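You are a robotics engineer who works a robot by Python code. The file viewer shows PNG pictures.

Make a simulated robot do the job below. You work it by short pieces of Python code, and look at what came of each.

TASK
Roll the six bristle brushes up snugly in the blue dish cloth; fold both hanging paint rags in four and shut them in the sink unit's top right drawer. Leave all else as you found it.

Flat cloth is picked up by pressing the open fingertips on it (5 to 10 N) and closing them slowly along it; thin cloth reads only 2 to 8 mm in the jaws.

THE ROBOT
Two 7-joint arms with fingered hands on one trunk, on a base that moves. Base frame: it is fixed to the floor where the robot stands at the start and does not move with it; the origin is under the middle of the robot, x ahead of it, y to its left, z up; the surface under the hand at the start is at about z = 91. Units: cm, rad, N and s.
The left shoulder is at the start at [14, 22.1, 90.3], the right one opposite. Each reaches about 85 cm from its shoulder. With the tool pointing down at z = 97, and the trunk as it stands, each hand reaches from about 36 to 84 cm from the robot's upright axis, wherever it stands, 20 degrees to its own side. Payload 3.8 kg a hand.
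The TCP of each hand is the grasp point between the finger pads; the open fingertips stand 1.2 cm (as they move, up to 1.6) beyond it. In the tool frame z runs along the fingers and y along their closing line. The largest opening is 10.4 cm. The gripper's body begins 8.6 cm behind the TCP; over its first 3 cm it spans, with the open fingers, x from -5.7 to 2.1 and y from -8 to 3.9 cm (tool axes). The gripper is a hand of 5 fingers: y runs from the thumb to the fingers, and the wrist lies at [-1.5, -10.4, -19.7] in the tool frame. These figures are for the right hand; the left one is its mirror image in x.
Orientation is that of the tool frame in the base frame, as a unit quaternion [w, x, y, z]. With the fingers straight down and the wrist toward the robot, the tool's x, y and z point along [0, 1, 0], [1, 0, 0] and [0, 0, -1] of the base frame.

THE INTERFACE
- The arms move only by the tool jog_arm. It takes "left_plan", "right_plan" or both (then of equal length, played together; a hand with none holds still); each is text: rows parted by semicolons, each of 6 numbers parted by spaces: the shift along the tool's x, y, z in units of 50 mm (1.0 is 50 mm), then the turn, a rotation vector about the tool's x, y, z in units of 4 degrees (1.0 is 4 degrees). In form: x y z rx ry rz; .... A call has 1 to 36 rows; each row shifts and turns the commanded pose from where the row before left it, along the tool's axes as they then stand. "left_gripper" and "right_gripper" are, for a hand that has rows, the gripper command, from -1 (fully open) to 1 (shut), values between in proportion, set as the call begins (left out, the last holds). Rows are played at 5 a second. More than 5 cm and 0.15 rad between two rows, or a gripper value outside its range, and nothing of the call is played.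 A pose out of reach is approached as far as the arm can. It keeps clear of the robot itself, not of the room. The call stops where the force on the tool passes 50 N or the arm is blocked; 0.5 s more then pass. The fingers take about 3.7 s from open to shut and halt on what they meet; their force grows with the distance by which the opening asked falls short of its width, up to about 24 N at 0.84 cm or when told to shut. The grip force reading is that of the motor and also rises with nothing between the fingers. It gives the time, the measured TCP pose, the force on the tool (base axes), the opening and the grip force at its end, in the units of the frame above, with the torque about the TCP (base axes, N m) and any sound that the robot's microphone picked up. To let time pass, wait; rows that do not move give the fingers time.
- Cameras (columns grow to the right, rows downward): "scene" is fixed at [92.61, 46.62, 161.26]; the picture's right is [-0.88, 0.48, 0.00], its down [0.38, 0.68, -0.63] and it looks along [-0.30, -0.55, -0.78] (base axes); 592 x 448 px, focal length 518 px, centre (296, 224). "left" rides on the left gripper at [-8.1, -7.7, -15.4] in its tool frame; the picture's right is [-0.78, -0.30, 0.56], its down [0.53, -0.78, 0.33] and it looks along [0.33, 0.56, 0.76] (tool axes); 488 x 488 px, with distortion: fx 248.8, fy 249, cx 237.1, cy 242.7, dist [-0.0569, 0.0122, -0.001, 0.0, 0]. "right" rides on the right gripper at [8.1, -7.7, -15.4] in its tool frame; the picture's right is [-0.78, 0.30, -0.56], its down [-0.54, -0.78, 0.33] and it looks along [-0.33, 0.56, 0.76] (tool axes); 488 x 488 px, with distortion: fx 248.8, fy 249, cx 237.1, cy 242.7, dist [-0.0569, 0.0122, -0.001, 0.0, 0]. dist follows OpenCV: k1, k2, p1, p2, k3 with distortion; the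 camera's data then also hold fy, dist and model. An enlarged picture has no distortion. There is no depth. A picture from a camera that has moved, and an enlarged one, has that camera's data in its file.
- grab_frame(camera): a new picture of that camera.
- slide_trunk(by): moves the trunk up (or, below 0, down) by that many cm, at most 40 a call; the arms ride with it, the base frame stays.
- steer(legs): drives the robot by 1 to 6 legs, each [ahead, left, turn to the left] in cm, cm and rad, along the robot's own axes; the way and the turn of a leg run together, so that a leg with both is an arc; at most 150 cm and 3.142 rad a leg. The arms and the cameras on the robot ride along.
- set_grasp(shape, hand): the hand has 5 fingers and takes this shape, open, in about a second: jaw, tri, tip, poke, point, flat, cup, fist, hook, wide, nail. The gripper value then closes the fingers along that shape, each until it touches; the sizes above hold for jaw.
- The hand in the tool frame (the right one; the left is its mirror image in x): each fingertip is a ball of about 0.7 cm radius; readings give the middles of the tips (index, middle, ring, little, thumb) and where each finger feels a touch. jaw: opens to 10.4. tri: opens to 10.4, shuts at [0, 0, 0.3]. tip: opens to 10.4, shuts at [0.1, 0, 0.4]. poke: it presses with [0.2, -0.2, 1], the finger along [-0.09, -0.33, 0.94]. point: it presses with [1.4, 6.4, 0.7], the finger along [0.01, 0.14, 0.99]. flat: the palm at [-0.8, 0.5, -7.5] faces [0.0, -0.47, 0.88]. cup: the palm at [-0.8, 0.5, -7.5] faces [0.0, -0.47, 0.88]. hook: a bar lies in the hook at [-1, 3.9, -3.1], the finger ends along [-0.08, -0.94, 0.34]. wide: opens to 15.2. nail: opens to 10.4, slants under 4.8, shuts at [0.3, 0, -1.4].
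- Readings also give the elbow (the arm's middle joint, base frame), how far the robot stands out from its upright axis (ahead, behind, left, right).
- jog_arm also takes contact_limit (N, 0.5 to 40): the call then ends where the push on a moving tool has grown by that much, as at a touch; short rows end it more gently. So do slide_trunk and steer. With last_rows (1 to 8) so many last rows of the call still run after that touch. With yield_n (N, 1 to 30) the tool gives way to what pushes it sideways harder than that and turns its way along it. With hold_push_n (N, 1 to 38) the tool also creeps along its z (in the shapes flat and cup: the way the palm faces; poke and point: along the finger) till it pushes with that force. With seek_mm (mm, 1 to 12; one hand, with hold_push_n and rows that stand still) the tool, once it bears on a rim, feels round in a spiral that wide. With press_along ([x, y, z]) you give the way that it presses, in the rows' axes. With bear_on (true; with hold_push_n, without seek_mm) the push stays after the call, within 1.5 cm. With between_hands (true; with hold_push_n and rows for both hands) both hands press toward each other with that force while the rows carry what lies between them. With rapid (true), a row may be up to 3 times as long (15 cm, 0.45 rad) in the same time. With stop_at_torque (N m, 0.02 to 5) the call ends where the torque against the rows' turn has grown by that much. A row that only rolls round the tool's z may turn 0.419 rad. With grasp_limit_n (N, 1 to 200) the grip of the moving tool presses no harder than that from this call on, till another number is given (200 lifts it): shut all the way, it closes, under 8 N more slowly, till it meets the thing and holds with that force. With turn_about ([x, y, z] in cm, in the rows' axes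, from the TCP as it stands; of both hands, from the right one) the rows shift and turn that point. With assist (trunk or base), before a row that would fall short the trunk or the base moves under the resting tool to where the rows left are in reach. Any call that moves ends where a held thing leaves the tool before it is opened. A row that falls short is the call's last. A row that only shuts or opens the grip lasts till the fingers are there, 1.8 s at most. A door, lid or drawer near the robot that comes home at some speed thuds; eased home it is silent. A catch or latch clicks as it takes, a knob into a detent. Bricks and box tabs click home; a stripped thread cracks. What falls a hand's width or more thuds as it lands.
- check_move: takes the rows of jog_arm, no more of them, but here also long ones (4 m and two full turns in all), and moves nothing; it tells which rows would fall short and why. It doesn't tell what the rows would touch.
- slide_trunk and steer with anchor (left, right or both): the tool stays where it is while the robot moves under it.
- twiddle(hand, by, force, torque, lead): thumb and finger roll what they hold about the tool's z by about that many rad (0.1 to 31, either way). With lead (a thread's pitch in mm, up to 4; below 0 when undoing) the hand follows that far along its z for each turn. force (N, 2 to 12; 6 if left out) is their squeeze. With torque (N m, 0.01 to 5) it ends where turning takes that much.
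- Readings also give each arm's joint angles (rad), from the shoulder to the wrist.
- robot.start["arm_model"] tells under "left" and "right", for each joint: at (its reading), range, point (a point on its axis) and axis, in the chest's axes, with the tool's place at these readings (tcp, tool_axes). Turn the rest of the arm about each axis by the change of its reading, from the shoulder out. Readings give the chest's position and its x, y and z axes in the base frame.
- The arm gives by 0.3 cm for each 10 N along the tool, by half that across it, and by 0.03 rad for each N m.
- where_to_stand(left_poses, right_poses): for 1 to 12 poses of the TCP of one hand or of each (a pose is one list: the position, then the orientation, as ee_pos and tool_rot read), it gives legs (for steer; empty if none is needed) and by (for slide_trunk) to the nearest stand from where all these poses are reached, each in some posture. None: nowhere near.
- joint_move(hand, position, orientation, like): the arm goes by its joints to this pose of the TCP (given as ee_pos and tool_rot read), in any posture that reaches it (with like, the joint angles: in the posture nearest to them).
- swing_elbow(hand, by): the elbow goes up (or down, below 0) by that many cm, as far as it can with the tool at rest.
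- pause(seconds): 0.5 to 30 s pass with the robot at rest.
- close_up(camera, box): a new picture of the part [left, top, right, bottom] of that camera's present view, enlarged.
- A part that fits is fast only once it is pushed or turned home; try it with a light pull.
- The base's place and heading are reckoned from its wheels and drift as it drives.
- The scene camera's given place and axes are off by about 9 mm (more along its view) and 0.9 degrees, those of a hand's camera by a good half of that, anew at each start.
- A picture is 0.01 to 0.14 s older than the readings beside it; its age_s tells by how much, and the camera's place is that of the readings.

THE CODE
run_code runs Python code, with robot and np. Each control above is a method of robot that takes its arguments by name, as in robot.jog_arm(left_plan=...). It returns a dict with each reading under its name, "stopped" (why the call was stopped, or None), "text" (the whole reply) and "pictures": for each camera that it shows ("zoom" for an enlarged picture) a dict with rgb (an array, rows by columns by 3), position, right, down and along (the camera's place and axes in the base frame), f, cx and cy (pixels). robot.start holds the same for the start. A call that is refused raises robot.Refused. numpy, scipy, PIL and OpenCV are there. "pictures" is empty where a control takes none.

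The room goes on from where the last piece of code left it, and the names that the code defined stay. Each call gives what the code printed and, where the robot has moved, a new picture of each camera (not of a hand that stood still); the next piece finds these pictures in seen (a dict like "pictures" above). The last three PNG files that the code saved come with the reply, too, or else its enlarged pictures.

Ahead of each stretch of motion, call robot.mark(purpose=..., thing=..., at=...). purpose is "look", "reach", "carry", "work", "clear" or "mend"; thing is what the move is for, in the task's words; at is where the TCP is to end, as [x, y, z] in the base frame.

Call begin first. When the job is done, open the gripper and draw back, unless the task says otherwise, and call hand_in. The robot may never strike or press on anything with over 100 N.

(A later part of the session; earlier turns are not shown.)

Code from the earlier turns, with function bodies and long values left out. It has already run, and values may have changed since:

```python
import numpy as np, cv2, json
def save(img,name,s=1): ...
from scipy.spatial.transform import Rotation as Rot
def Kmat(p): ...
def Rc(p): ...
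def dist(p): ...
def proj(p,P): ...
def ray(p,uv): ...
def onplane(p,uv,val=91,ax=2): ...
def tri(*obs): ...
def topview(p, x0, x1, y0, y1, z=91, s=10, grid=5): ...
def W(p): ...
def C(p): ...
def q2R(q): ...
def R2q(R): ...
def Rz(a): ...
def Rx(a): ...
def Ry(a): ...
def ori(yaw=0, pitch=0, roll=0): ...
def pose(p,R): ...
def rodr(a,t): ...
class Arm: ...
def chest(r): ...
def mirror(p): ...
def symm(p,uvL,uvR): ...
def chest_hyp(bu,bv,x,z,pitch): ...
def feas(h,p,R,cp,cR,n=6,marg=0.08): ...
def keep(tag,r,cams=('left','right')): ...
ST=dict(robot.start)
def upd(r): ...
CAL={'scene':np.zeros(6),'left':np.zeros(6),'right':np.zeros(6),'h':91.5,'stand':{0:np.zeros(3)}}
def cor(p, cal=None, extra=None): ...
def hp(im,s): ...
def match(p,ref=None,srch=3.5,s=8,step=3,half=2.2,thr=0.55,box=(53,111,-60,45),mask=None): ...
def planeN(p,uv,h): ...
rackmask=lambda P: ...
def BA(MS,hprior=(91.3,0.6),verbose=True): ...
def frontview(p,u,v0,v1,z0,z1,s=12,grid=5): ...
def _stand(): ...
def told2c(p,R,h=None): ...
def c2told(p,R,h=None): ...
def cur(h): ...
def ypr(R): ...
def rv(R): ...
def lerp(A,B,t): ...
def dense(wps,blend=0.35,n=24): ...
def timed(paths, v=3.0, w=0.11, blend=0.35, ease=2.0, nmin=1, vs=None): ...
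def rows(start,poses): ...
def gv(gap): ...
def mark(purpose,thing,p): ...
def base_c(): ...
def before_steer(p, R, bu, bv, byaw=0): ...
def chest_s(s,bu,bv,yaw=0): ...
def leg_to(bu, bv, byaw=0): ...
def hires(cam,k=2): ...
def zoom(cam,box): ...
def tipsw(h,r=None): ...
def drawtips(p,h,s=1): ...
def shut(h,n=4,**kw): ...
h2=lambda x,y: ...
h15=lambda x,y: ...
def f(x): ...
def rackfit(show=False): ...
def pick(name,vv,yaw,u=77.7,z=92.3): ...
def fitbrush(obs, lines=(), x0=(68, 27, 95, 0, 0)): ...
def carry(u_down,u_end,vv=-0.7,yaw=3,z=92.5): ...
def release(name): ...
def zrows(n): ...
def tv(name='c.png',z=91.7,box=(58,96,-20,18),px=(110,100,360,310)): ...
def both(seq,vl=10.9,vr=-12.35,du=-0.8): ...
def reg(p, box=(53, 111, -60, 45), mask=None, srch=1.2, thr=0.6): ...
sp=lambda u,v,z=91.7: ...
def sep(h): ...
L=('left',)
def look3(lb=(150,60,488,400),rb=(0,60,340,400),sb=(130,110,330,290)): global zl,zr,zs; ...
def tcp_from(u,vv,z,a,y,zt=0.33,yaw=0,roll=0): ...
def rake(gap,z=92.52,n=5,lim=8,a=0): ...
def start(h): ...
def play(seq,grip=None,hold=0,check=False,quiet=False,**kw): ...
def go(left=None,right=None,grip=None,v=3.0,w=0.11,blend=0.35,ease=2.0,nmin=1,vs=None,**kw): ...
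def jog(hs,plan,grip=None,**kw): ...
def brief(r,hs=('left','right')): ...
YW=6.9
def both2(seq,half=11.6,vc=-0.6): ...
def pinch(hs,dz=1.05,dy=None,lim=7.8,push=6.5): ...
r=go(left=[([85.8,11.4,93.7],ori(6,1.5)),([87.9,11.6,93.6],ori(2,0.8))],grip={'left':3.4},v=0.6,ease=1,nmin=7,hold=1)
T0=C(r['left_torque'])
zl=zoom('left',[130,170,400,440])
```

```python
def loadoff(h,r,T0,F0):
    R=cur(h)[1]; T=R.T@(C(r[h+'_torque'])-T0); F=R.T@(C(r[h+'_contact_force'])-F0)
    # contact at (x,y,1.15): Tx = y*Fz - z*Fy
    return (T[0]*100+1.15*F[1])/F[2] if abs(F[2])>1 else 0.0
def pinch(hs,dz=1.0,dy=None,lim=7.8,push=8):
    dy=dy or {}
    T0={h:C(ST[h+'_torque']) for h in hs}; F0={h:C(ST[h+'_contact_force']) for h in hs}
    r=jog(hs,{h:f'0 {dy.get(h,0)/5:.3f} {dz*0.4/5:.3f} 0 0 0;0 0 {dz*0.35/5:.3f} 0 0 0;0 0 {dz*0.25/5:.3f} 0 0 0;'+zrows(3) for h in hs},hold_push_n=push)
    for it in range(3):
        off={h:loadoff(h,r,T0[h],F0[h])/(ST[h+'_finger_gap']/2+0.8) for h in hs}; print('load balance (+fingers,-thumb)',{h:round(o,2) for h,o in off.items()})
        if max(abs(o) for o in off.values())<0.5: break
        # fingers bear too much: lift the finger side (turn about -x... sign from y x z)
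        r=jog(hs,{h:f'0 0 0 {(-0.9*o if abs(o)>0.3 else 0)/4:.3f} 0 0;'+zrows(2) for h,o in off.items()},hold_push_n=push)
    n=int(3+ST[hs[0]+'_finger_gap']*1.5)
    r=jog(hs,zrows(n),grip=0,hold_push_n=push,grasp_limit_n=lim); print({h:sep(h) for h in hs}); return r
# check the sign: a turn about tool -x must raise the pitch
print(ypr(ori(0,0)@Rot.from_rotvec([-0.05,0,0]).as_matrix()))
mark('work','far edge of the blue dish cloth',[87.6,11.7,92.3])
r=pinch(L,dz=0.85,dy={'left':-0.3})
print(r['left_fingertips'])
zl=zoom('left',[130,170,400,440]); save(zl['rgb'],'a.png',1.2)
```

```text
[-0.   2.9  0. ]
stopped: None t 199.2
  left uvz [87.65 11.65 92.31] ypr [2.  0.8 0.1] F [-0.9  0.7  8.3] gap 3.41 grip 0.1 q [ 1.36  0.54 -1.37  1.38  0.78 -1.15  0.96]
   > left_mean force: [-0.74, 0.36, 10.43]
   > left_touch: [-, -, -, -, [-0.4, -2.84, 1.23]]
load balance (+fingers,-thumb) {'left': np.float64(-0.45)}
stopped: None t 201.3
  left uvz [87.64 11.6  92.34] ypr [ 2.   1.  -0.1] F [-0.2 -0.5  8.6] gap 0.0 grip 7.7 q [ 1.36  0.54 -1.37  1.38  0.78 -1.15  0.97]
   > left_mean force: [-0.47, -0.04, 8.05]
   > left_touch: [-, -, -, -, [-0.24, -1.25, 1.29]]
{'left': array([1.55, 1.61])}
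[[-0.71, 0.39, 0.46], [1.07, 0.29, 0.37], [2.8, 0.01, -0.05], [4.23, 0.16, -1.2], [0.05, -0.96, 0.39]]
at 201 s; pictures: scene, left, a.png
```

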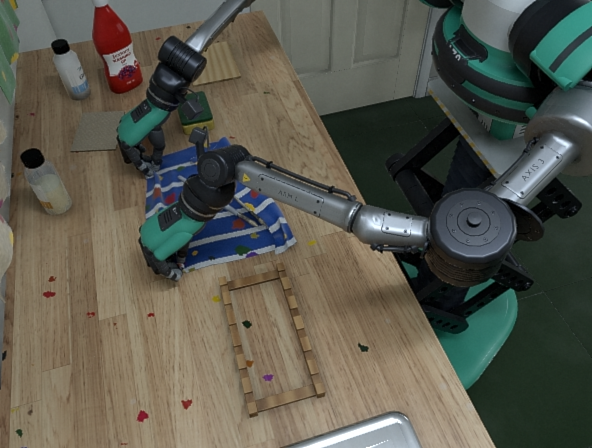

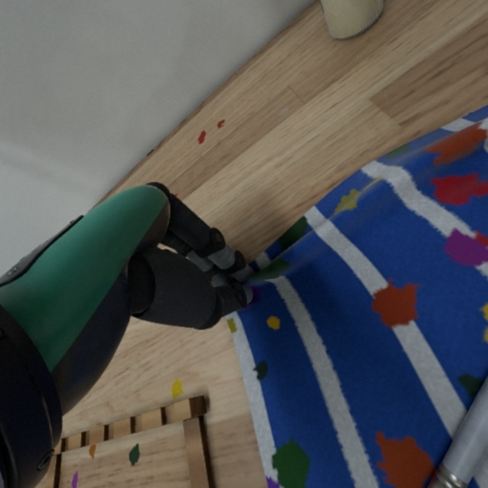

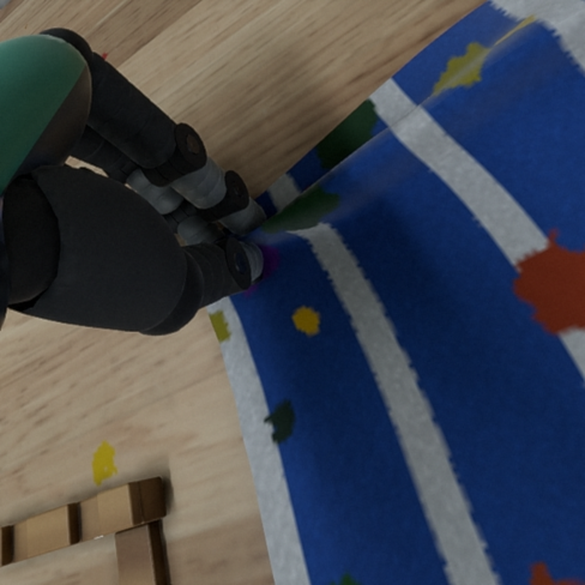

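```python
def far(seq):
    return dict(left=[([u,11.45,z],ori(0,a)) for u,z,a in seq],right=[([u+d,-11.75,z+0.1],ori(0,a)) for (u,z,a),d in zip(seq,DU)])
mark('work','blue dish cloth, far side folded over the brushes',[68,11.45,94.5])
DU=[0.7,0.7,0.5,0,-0.5]
kw=far([(88.1,93.0,0),(92,93.2,2),(91,97.0,4),(84,97.3,8),(76,97.0,12)])
r=go(vs=[0.5,0.55,1.2,1.2,1.0],blend=0.3,grip={'left':0,'right':0},grasp_limit_n=12,**kw); print(sep('left'),sep('right'))
look3(lb=(150,100,488,440),rb=(0,100,340,440),sb=(110,120,330,300))
```

```text
(aim and place differ by 0.52 left )
   (aim and place differ by 0.51 right )
stopped: None t 208.1
  left uvz [76.11 11.54 96.5 ] ypr [ 0.3 11.7 -0.1] F [ 0.   0.  -0.1] gap 0.0 grip 12.1 q [ 1.29  0.86 -1.37  2.08  0.52 -1.32  1.28]
  right uvz [ 75.49 -11.75  96.59] ypr [-0.2 11.9 -0.3] F [ 0.2 -0.1 -0.4] gap 0.0 grip 12.3 q [ 1.48  0.88 -1.58  2.1  -2.58  1.27 -1.75]
[1.5  1.59] [1.37 1.62]
at 209 s; pictures: scene, right, left, a.png, b.png, c.png
```

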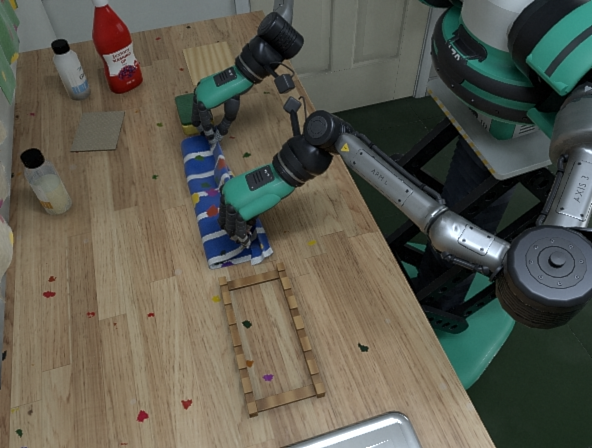

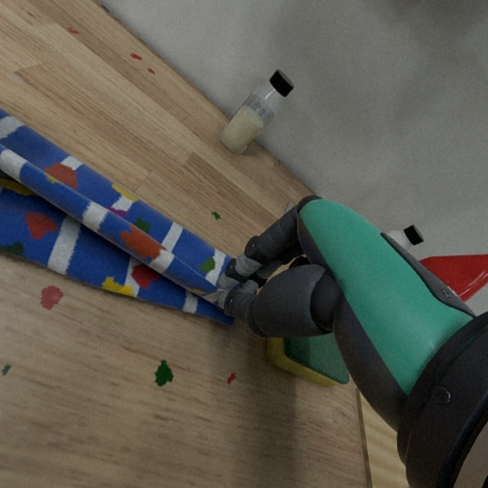

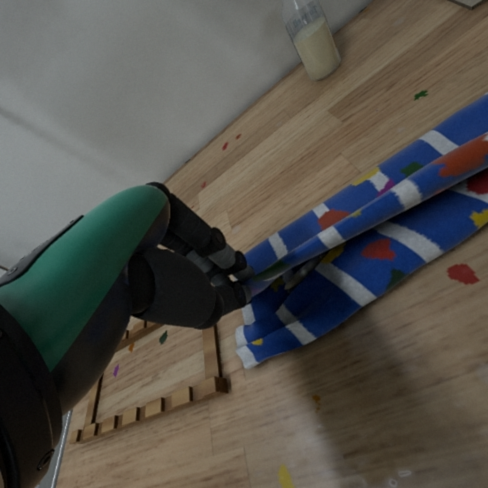

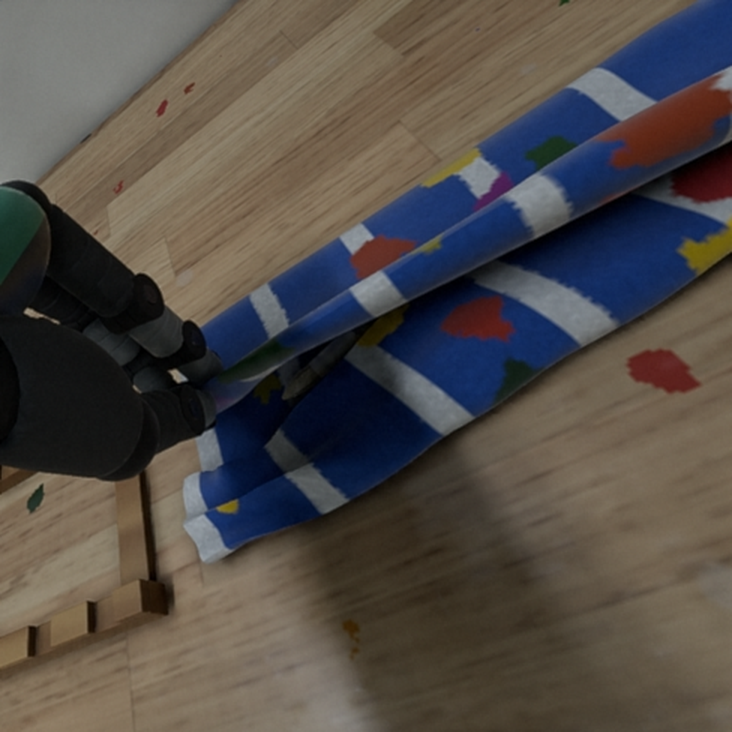

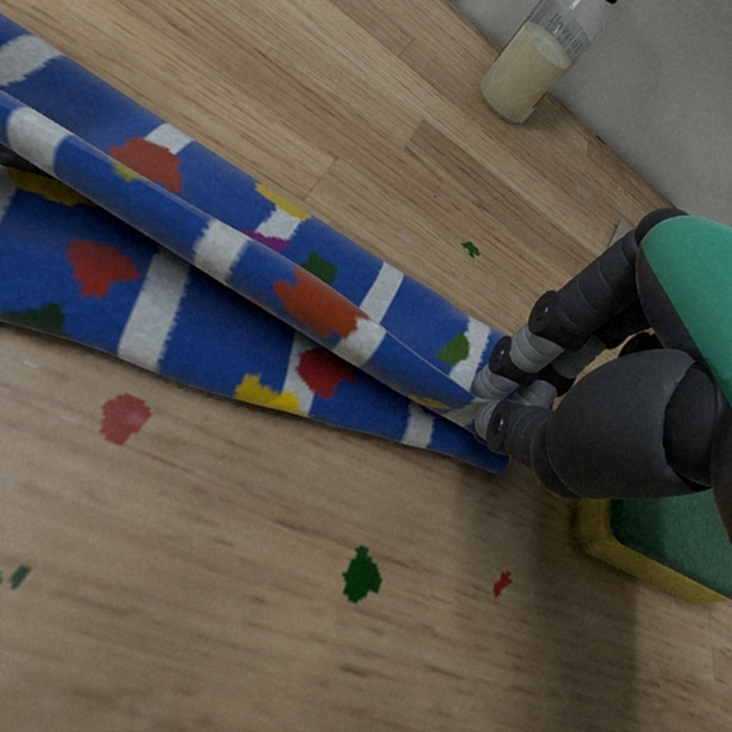

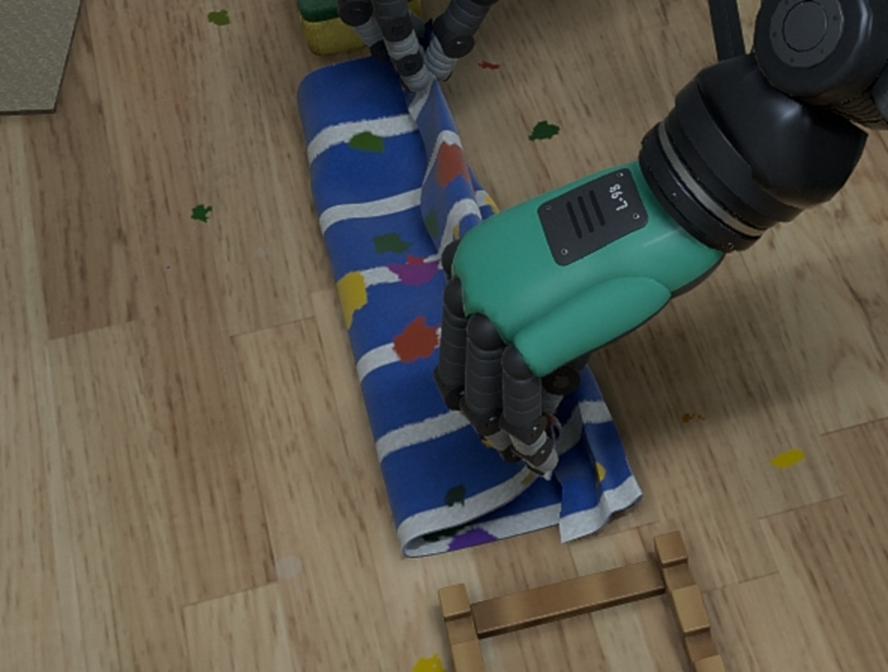

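```python
DU=[-0.8,-0.8]
r=go(v=0.8,blend=0.3,**far([(72.5,96.3,14),(69.0,95.5,16)])); print(sep('left'),sep('right'))
zs=tv(z=92.0); save(zoom('scene',[190,210,290,285])['rgb'],'a.png',1.3)
zr=zoom('right',[0,60,300,360]); save(zr['rgb'],'b.png',1.3)
```

```text
stopped: None t 212.2
  left uvz [68.89 11.49 95.56] ypr [-0.1 15.7 -0.1] F [ 0.2 -0.3 -0.1] gap 0.0 grip 12.5 q [ 1.22  0.97 -1.43  2.36  0.33 -1.41  1.44]
  right uvz [ 68.27 -11.72  95.76] ypr [ 0.3 15.6 -0. ] F [-0.1 -0.1 -0.4] gap 0.0 grip 11.8 q [ 1.42  1.   -1.63  2.38 -2.77  1.38 -1.61]
[1.5  1.59] [1.37 1.62]
at 213 s; pictures: scene, right, left, c.png, a.png, b.png
```

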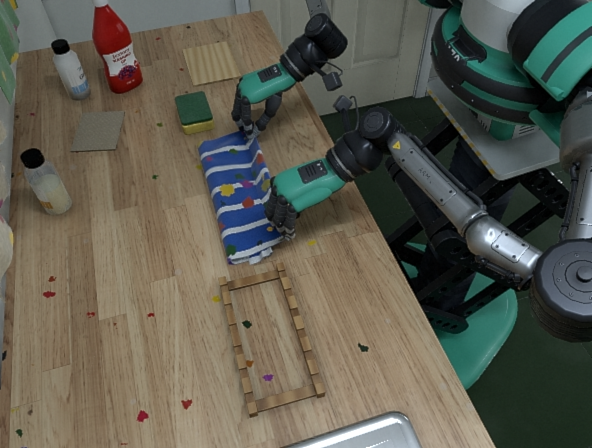

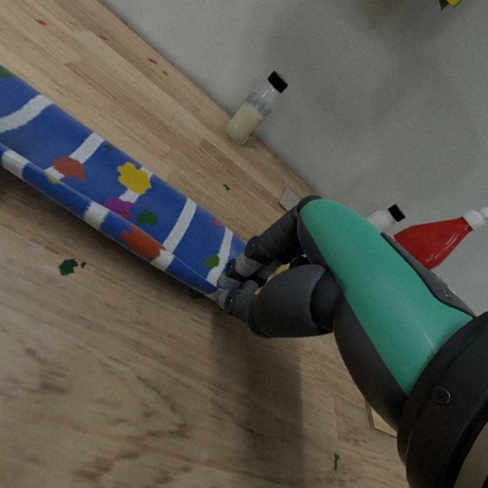

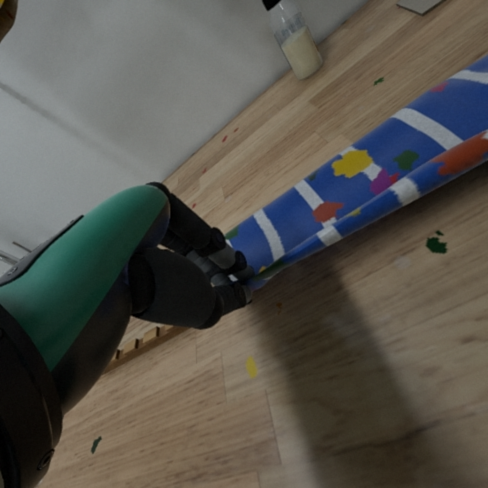

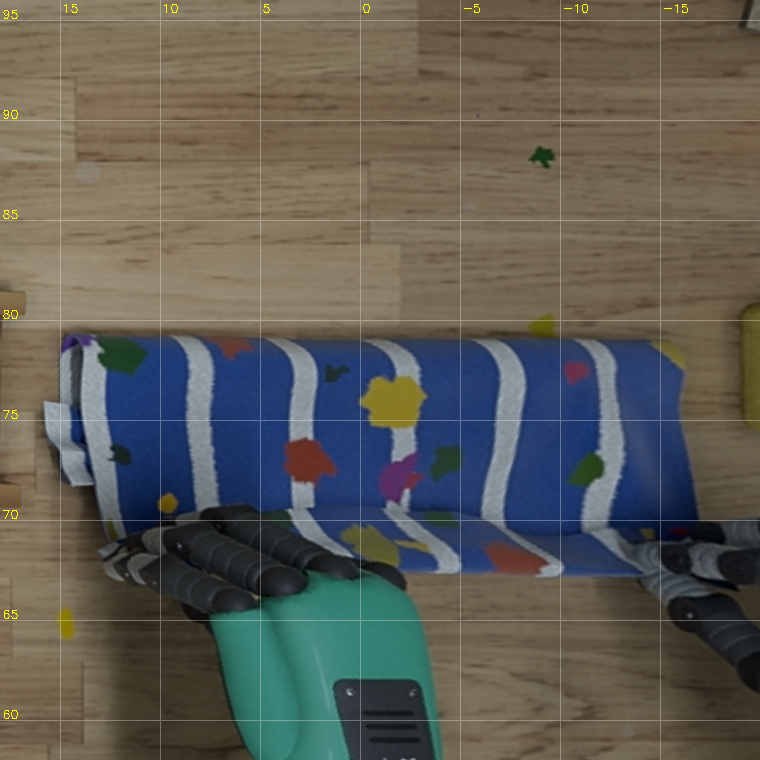

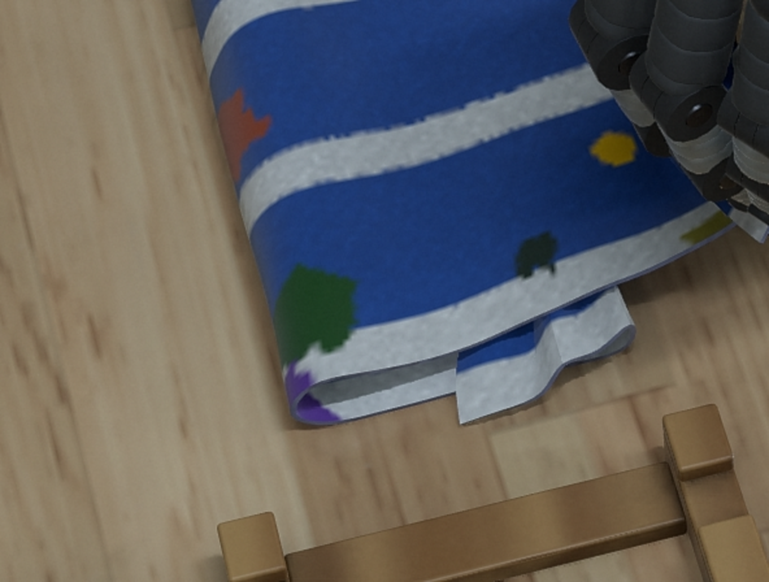

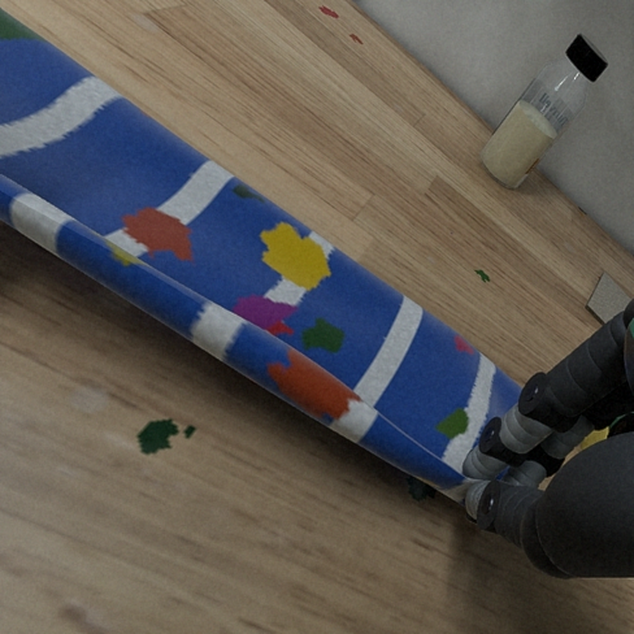

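```python
def sweep(pics,box,zr,s=10,win=0.55,step=0.1):
    zs_=np.arange(zr[0],zr[1],step); sc=[]
    def feat(p,z):
        im=topview(p,*box,z,s,0).astype(np.float32); v=im.sum(2)>6
        f=im/(im.sum(2,keepdims=True)+30); f=np.dstack([f*3,np.log(im.sum(2)+30)*0.6])
        return f-cv2.GaussianBlur(f,(0,0),win*s),v
    G=lambda a:cv2.GaussianBlur(a,(0,0),win*s)
    for z in zs_:
        F=[feat(p,z) for p in pics]; best=None
        for i in range(len(F)):
            for j in range(i+1,len(F)):
                a,va=F[i];b,vb=F[j]
                n=G((a*b).sum(2))/np.sqrt((G((a*a).sum(2))+2e-4)*(G((b*b).sum(2))+2e-4))*(G((va&vb).astype(np.float32))>0.97)
                n=np.clip(n,0,1)**3; best=n if best is None else best+n
        sc.append(best)
    sc=np.array(sc); k=sc.argmax(0); return zs_[k],sc.max(0)
def hmap(pics,box,zr=(91,98),name='c.png',thr=0.5,du=1.0,dv=2.5):
    pics=[cor(p) for p in pics]; Zm,Q=sweep(pics,box,zr)
    s=24; im=topview(pics[0],*box,float(np.median(Zm[Q>thr])),s,5); im=(im*0.55).astype(np.uint8)
    for u in np.arange(np.ceil(box[0])+0.5,box[1],du):
        for vv in np.arange(np.ceil(box[2])+1,box[3]-0.5,dv):
            i,j=int((box[1]-u)*10),int((box[3]-vv)*10)
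            if Q[i,j]>thr: cv2.putText(im,f'{Zm[i,j]-CAL["h"]:.1f}',(int((box[3]-vv)*s)-13,int((box[1]-u)*s)+5),0,0.45,(255,255,255),1,cv2.LINE_AA)
    save(im,name); return Zm,Q
HL=reg(hires('left',2),mask=lambda P:rackmask(P) or (60<P[0]<96.5 and -18.5<P[1]<17)); HR=reg(hires('right',2))
Zm,Q=hmap([zs,HL,HR],(65,82,-18,17),dv=2)
```

```text
left 86 med 0.025 shift [0.2  0.03 0.07] [-0.21  0.26  0.1 ]
right 98 med 0.027 shift [0.06 0.08 0.23] [ 0.24  0.23 -0.04]
at 213 s; pictures: c.png
```

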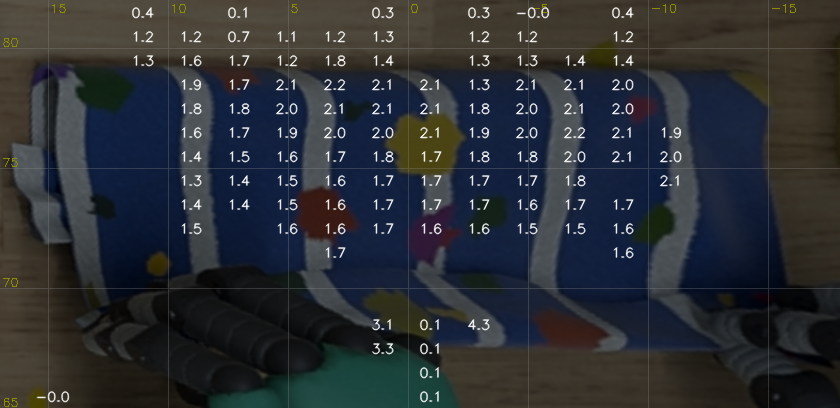

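```python
DU=[-0.8]
kw=far([(67.7,93.2,13)])
c=go(check=True,**kw)
r=go(v=0.7,ease=1.5,**kw)
mark('clear','blue dish cloth',[68.8,11.45,94.6])
DU=[-0.8,-0.8]
r=go(v=0.5,w=0.06,ease=1,nmin=7,grip={'left':3.2,'right':3.2},**far([(67.7,93.7,12),(68.3,94.8,5)]))
look3(lb=(150,100,488,440),rb=(0,100,340,440),sb=(190,120,330,280))
```

```text
check 3 rows: every row is in reach
stopped: None t 214.2
  left uvz [67.58 11.5  93.26] ypr [-0.1 13.1  0.3] F [-0.2 -0.5 -0.1] gap 0.0 grip 11.4 q [ 1.18  0.97 -1.45  2.36  0.31 -1.42  1.44]
  right uvz [ 66.94 -11.76  93.41] ypr [ 0.4 12.7  0.2] F [ 0.2 -0.1 -0.3] gap 0.0 grip 12.0 q [ 1.38  1.   -1.66  2.38 -2.78  1.38 -1.6 ]
stopped: None t 216.2
  left uvz [68.15 11.48 94.93] ypr [-0.   4.8  0.1] F [ 0.4 -0.2  0.2] gap 3.24 grip 0.0 q [ 1.26  0.94 -1.39  2.29  0.59 -1.44  1.35]
  right uvz [ 67.62 -11.76  95.08] ypr [0.3 4.8 0.1] F [0.1 0.2 0. ] gap 3.17 grip 0.0 q [ 1.45  0.97 -1.58  2.31 -2.5   1.38 -1.71]
at 216 s; pictures: scene, right, left, a.png, b.png, c.png
```

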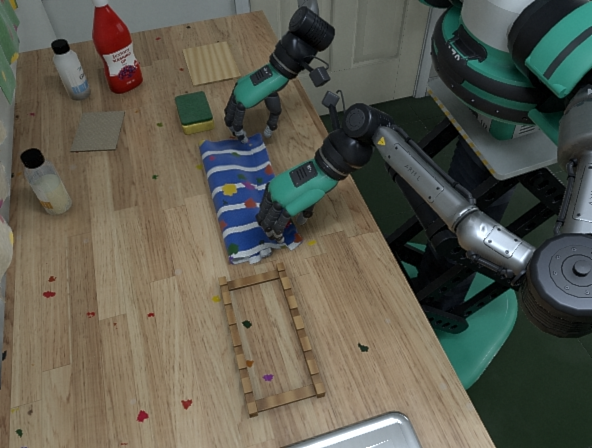

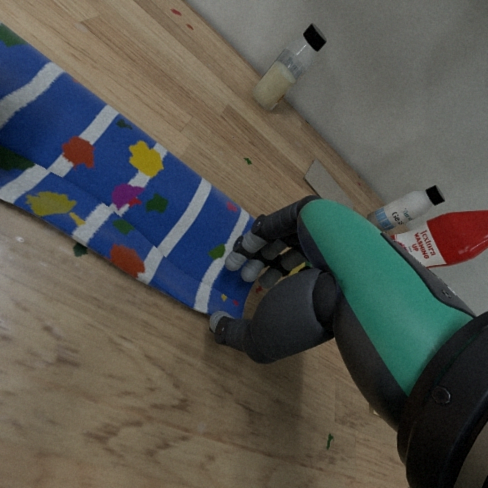

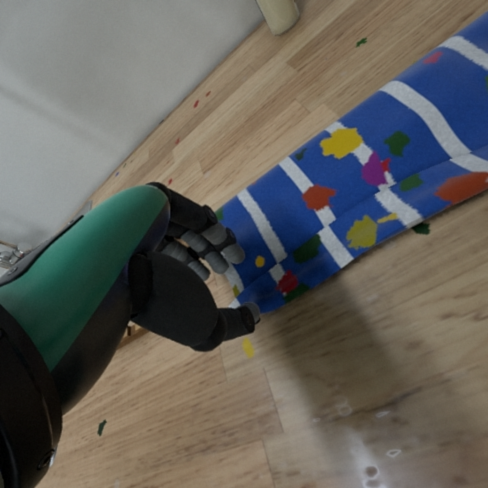

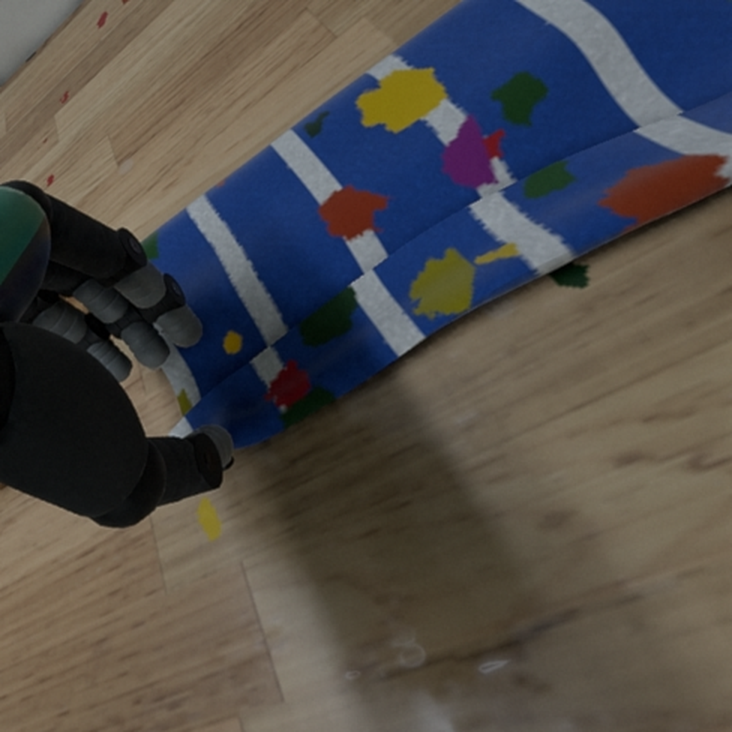

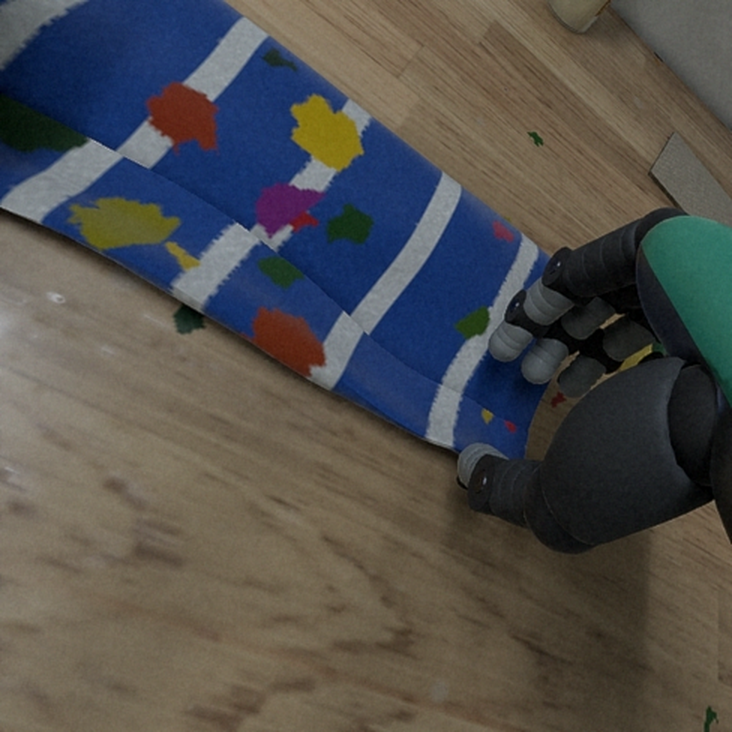

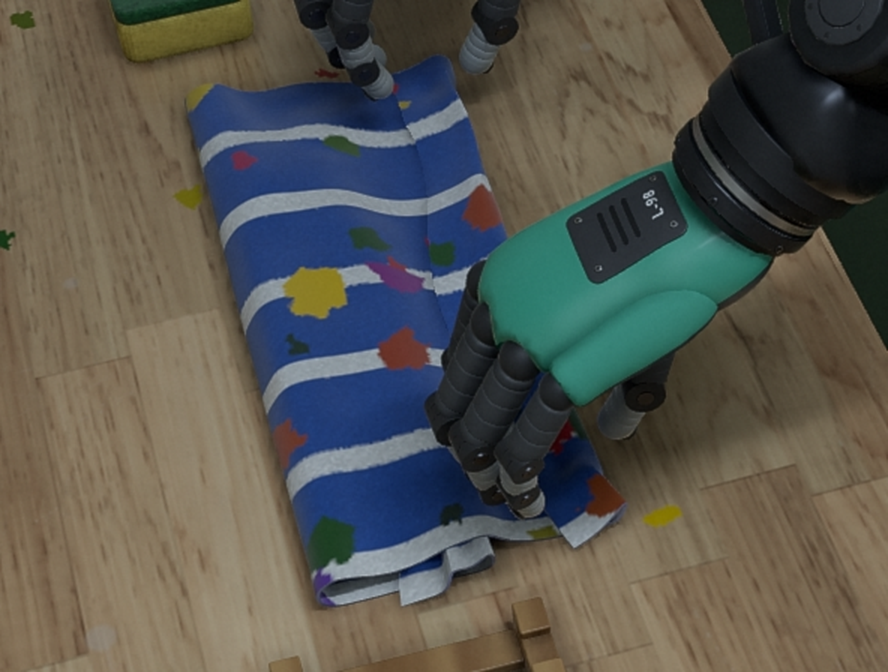

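```python
l,rr_,sc=cor(zl),cor(zr),cor(zs)
print('edge s4',tri((l,h15(488,197)),(rr_,h15(246,230)),(sc,h15(433,284))))
print('edge s3',tri((l,h15(361,274)),(rr_,h15(105,147))))
print('edge s5',tri((l,h15(660,121)),(rr_,h15(352,321)),(sc,h15(428,204))))
print('edge s6',tri((rr_,h15(451,389)),(sc,h15(410,132))))
print('hem yellow',tri((l,h15(443,284)),(rr_,h15(122,223))),'hem orange',tri((l,h15(665,188)),(rr_,h15(289,342))))
print('left corner',onplane(sc,h15(574,548),91.6),'left crest',onplane(sc,h15(622,508),91.9))
HL=reg(hires('left',2)); HR=reg(hires('right',2))
Zm,Q=hmap([zs,HL,HR],(64,81,-18,17),zr=(91,95.5),dv=2,thr=0.4)
save(zoom('scene',[215,220,310,280])['rgb'],'a.png',1.5)
```

```text
edge s4 (array([70.31, -0.67, 91.7 ]), array([0.08, 0.08, 0.07]))
edge s3 (array([70.25,  4.33, 91.69]), array([0.07, 0.07]))
edge s5 (array([69.31, -5.6 , 91.69]), array([0.04, 0.04, 0.03]))
edge s6 (array([ 68.95, -10.48,  91.69]), array([0.01, 0.01]))
hem yellow (array([68.02,  2.23, 91.89]), array([0.04, 0.04])) hem orange (array([67.05, -4.01, 92.16]), array([0.02, 0.02]))
left corner [68.61015514 14.88694282 91.6       ] left crest [66.23995794 13.78445115 91.9       ]
left 88 med 0.019 shift [0.14 0.07 0.02] [-0.18  0.23  0.06]
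right 70 med 0.027 shift [0.04 0.09 0.22] [ 0.14  0.26 -0.05]
at 216 s; pictures: c.png, a.png
```

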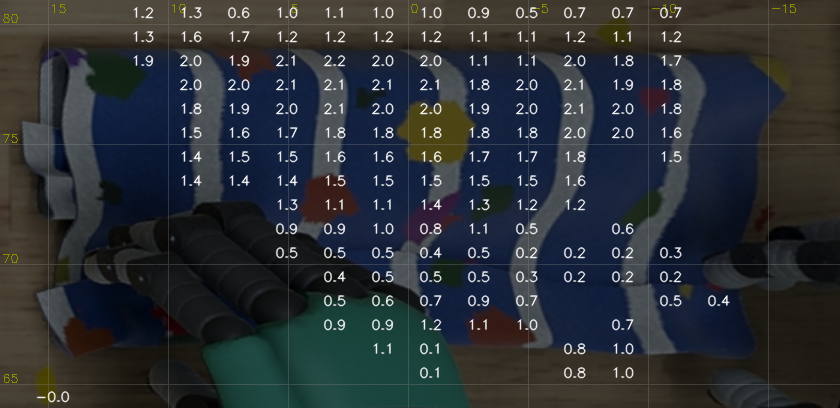

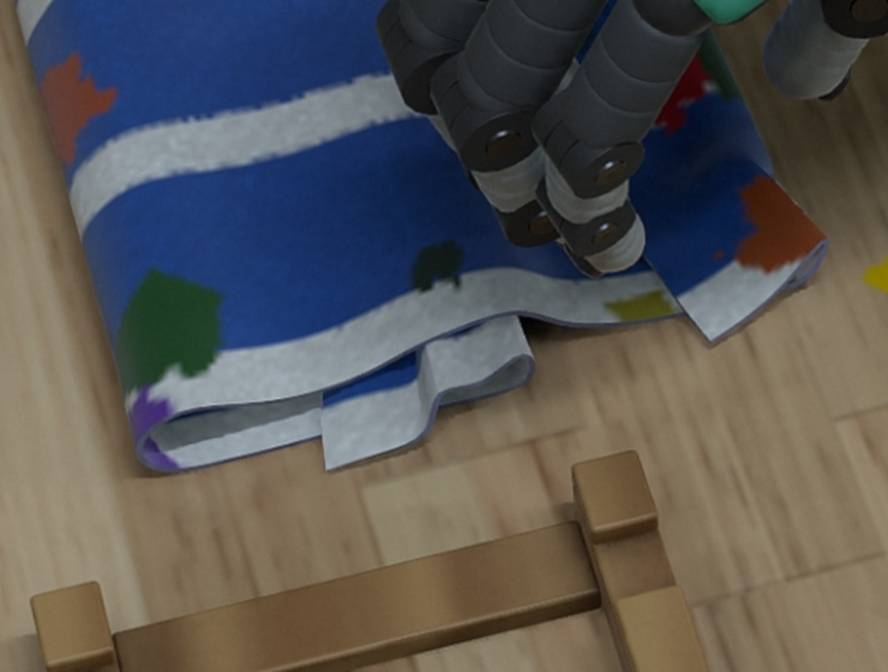

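```python
RU=70.85; VV=-2.0
def ruler(gap,zf):
    # fingertips at RU, height zf (ball middle); the thumb 0.33 cm lower
    span=gap+1.45; a=np.degrees(np.arcsin((0.33+0.06)/span)); return tcp_from(RU,VV,zf,a,gap/2+0.72,0.4)
pl,Rl=cur('left');pr,Rr=cur('right')
g=ruler(0.8,92.9); print(g[0],ypr(g[1]))
mark('reach','tail of the blue dish cloth',g[0])
kw=dict(left=[(pl+[0,-0.5,1.5],ori(0,6)),(g[0]+[0,1,2.2],g[1]),g],right=[(pr+[4,-2,4.5],ori(0,-8)),([83,-15,100],ori(0,-32)),([84,-15,100],ori(0,-35))],vs=[2.0,2.6,0.8],blend=0.3)
c=go(check=True,**kw)
if 'every row' in c['text']:
    r=go(grip={'left':0.8},hold=1,**kw); print(tipsw('left').round(2))
    look3(lb=(150,100,488,440),rb=(0,200,290,488),sb=(190,120,330,280))
```

```text
[69.67761986 -2.         93.09981195] [-0. 10.  0.]
check 13 rows: every row is in reach
stopped: None t 219.4
  left uvz [69.53 -2.02 93.14] ypr [0.1 9.8 0.2] F [-0.2  0.2 -0.3] gap 0.86 grip 0.1 q [ 1.27  0.45 -1.5   2.03  0.39 -1.6   1.51]
  right uvz [ 84.09 -14.98 100.1 ] ypr [  0.2 -35.2  -0.1] F [ 0.2 -0.1  0.8] gap 3.17 grip 0.1 q [ 1.66  0.27 -1.46  0.69 -1.67  1.61 -2.73]
[[70.78 -2.63 92.9 ]
 [70.69 -0.95 93.01]
 [70.65  0.75 93.45]
 [70.69  2.25 94.54]
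 [68.31 -2.   92.62]]
at 219 s; pictures: scene, right, left, a.png, b.png, c.png
```

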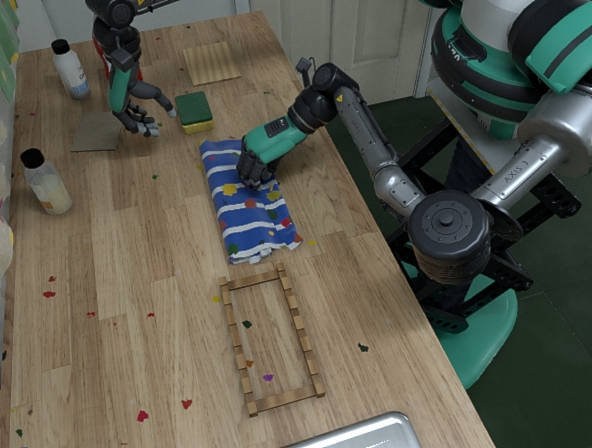

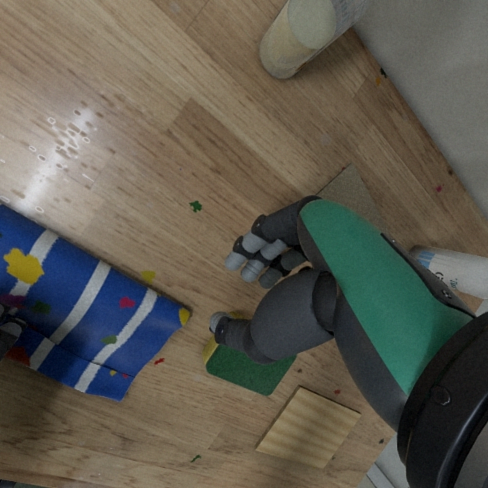

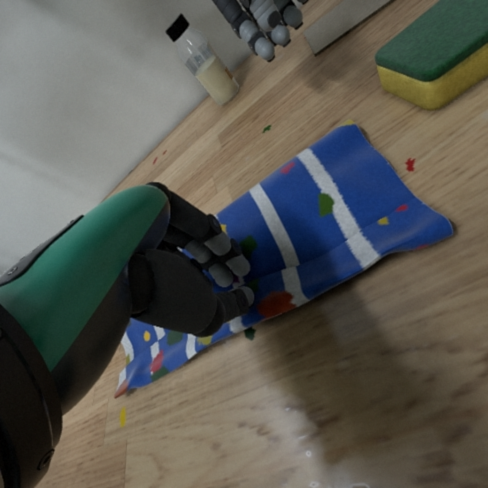

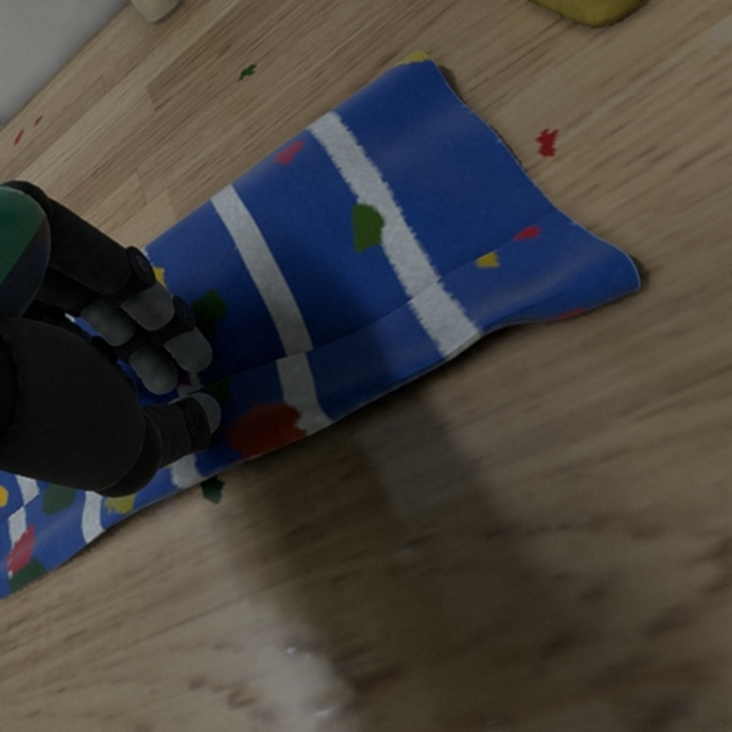

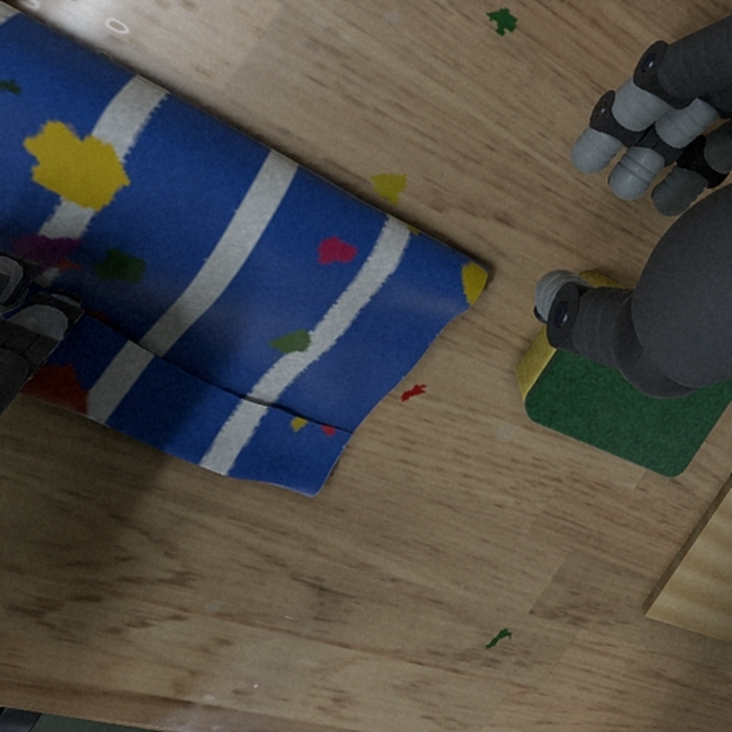

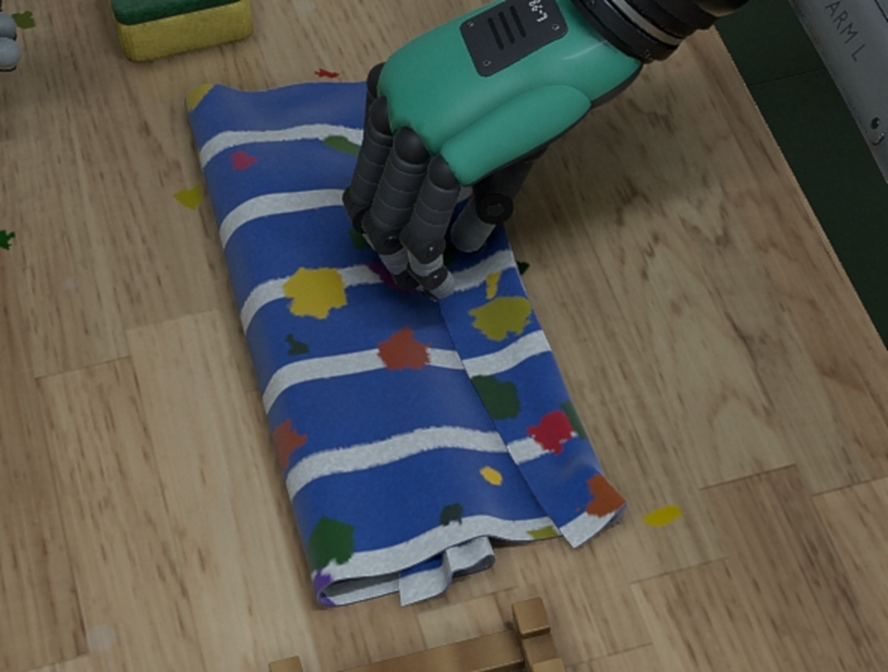

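```python
def ruler2(gap,zt,dh=0.30,roll=-4):
    span=gap+1.45; a=np.degrees(np.arcsin((dh+0.06)/span)); return tcp_from(RU,VV,zt+dh,a,gap/2+0.72,0.4,roll=roll)
mark('work','tail of the blue dish cloth, cinch',[66.5,-2,92.4])
r=go(left=[ruler2(0.8,92.2)],v=0.25,ease=0,hold=3,hold_push_n=2.5); T=tipsw('left'); print(T.round(2))
def cinch(g1,push=2.5,**k):
    g0=ST['left_finger_gap']; zt=cur('left')[0][2]-(ruler2(g0,0,**k)[0][2])
    n=max(2,int(round((g1-g0)/0.56)))
    seq=[ruler2(g0+(g1-g0)*(i+1)/n,zt,**k) for i in range(n)]
    r=play({'left':seq},grip={'left':g1},hold_push_n=push,grasp_limit_n=12); print(tipsw('left')[[0,1,2,4]].round(2)); return r
r=cinch(3.8)
look3(lb=(150,100,488,440),rb=(0,200,290,488),sb=(190,120,330,280))
```

```text
stopped: None t 220.6
  left uvz [69.66 -2.01 92.46] ypr [-0.   9.1 -3.9] F [-0.9 -0.1  4.3] gap 0.86 grip 0.1 q [ 1.24  0.49 -1.48  2.04  0.39 -1.53  1.54]
   > left_mean force: [-0.31, 0.07, 1.21]
[[70.91 -2.64 92.25]
 [70.82 -0.96 92.24]
 [70.79  0.77 92.55]
 [70.85  2.34 93.53]
 [68.58 -2.03 92.04]]
stopped: None t 222.1
  left uvz [68.19 -1.96 92.3 ] ypr [ 0.1  4.  -4.2] F [ 0.2 -0.1  0. ] gap 3.17 grip 0.1 q [ 1.23  0.5  -1.44  2.05  0.48 -1.55  1.51]
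[[70.09 -2.53 92.22]
 [70.34 -0.83 92.  ]
 [70.32  0.82 92.25]
 [66.69 -2.04 92.04]]
at 223 s; pictures: scene, left, a.png, b.png, c.png
```

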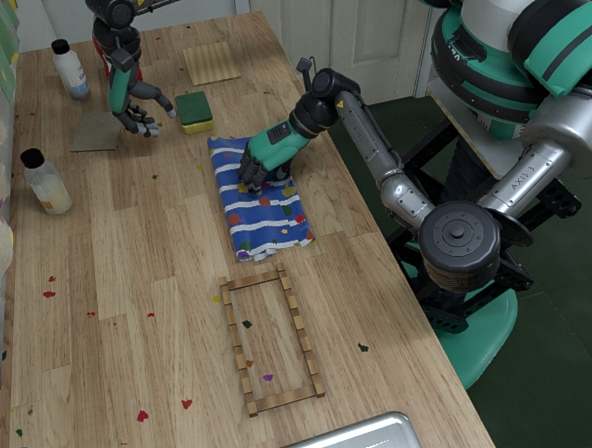

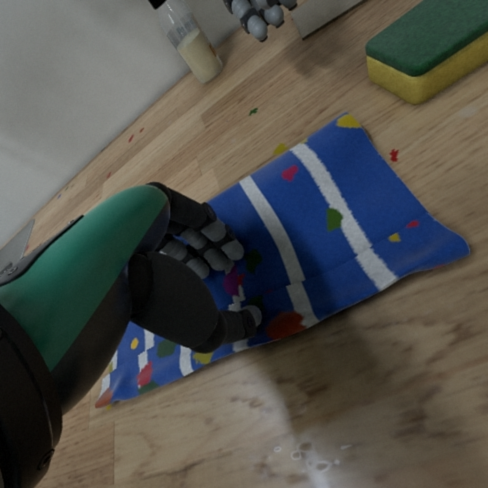

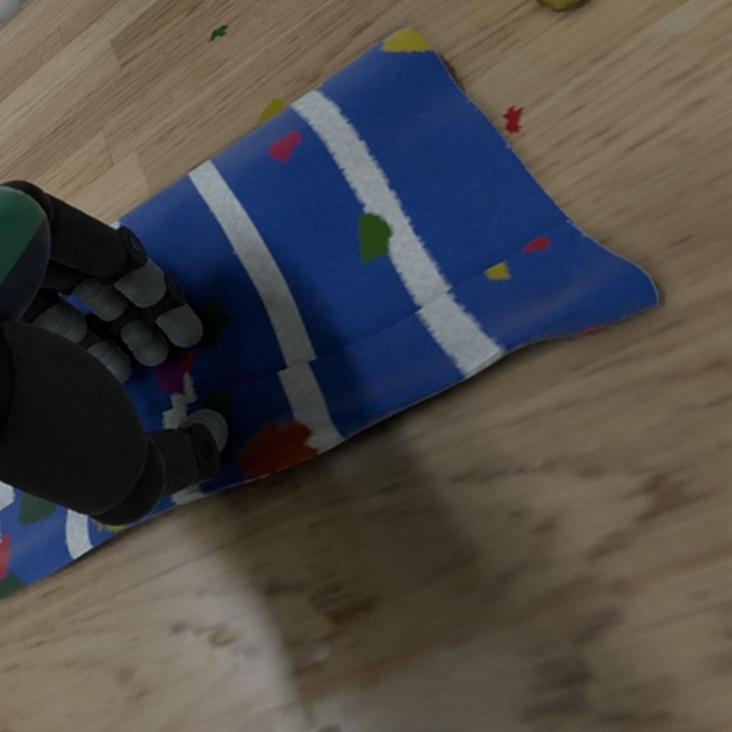

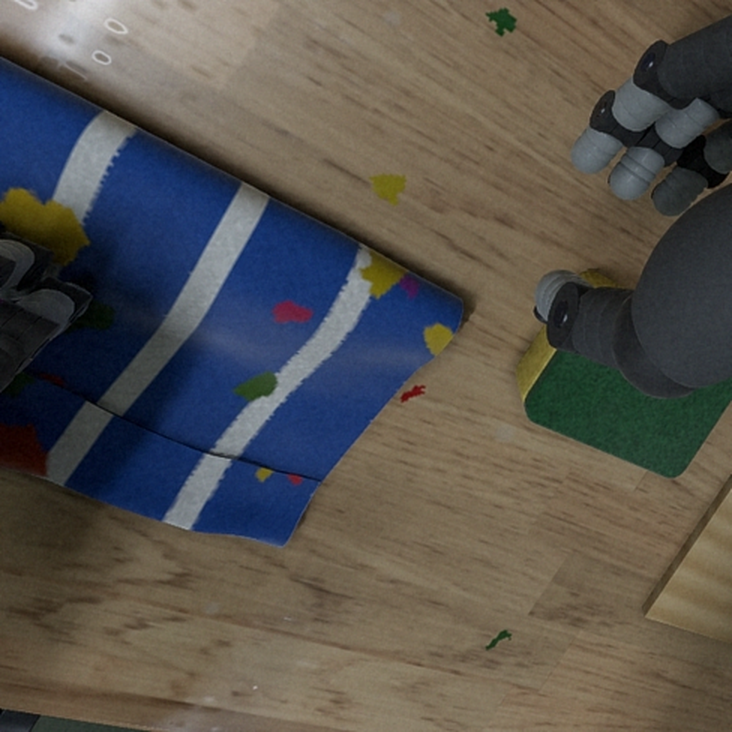

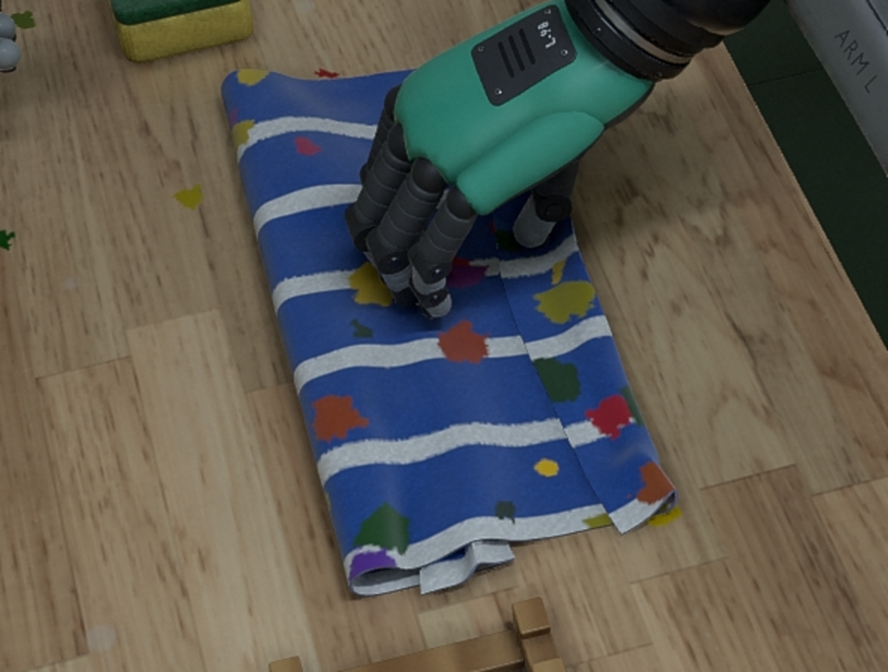

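```python
import inspect
print(cur('left'),cur('right'))
print(tipsw('left').round(2), ST['left_finger_gap'])
look3()
```

```text
(array([68.19124325, -1.96231144, 92.3       ]), array([[-0.0012717 ,  0.99755716,  0.0698434 ],
       [ 0.99735088,  0.00634493, -0.07246347],
       [-0.0727296 ,  0.06956623, -0.99492258]])) (array([ 84.11879164, -14.99088781, 100.05      ]), array([[-0.00415093,  0.81678831, -0.57692254],
       [ 0.99998904,  0.00213989, -0.00416529],
       [-0.00216761, -0.57693351, -0.81678824]]))
[[70.09 -2.53 92.22]
 [70.34 -0.83 92.  ]
 [70.32  0.82 92.25]
 [70.44  2.23 93.3 ]
 [66.69 -2.04 92.04]] 3.17
at 223 s; pictures: a.png, b.png, c.png
```

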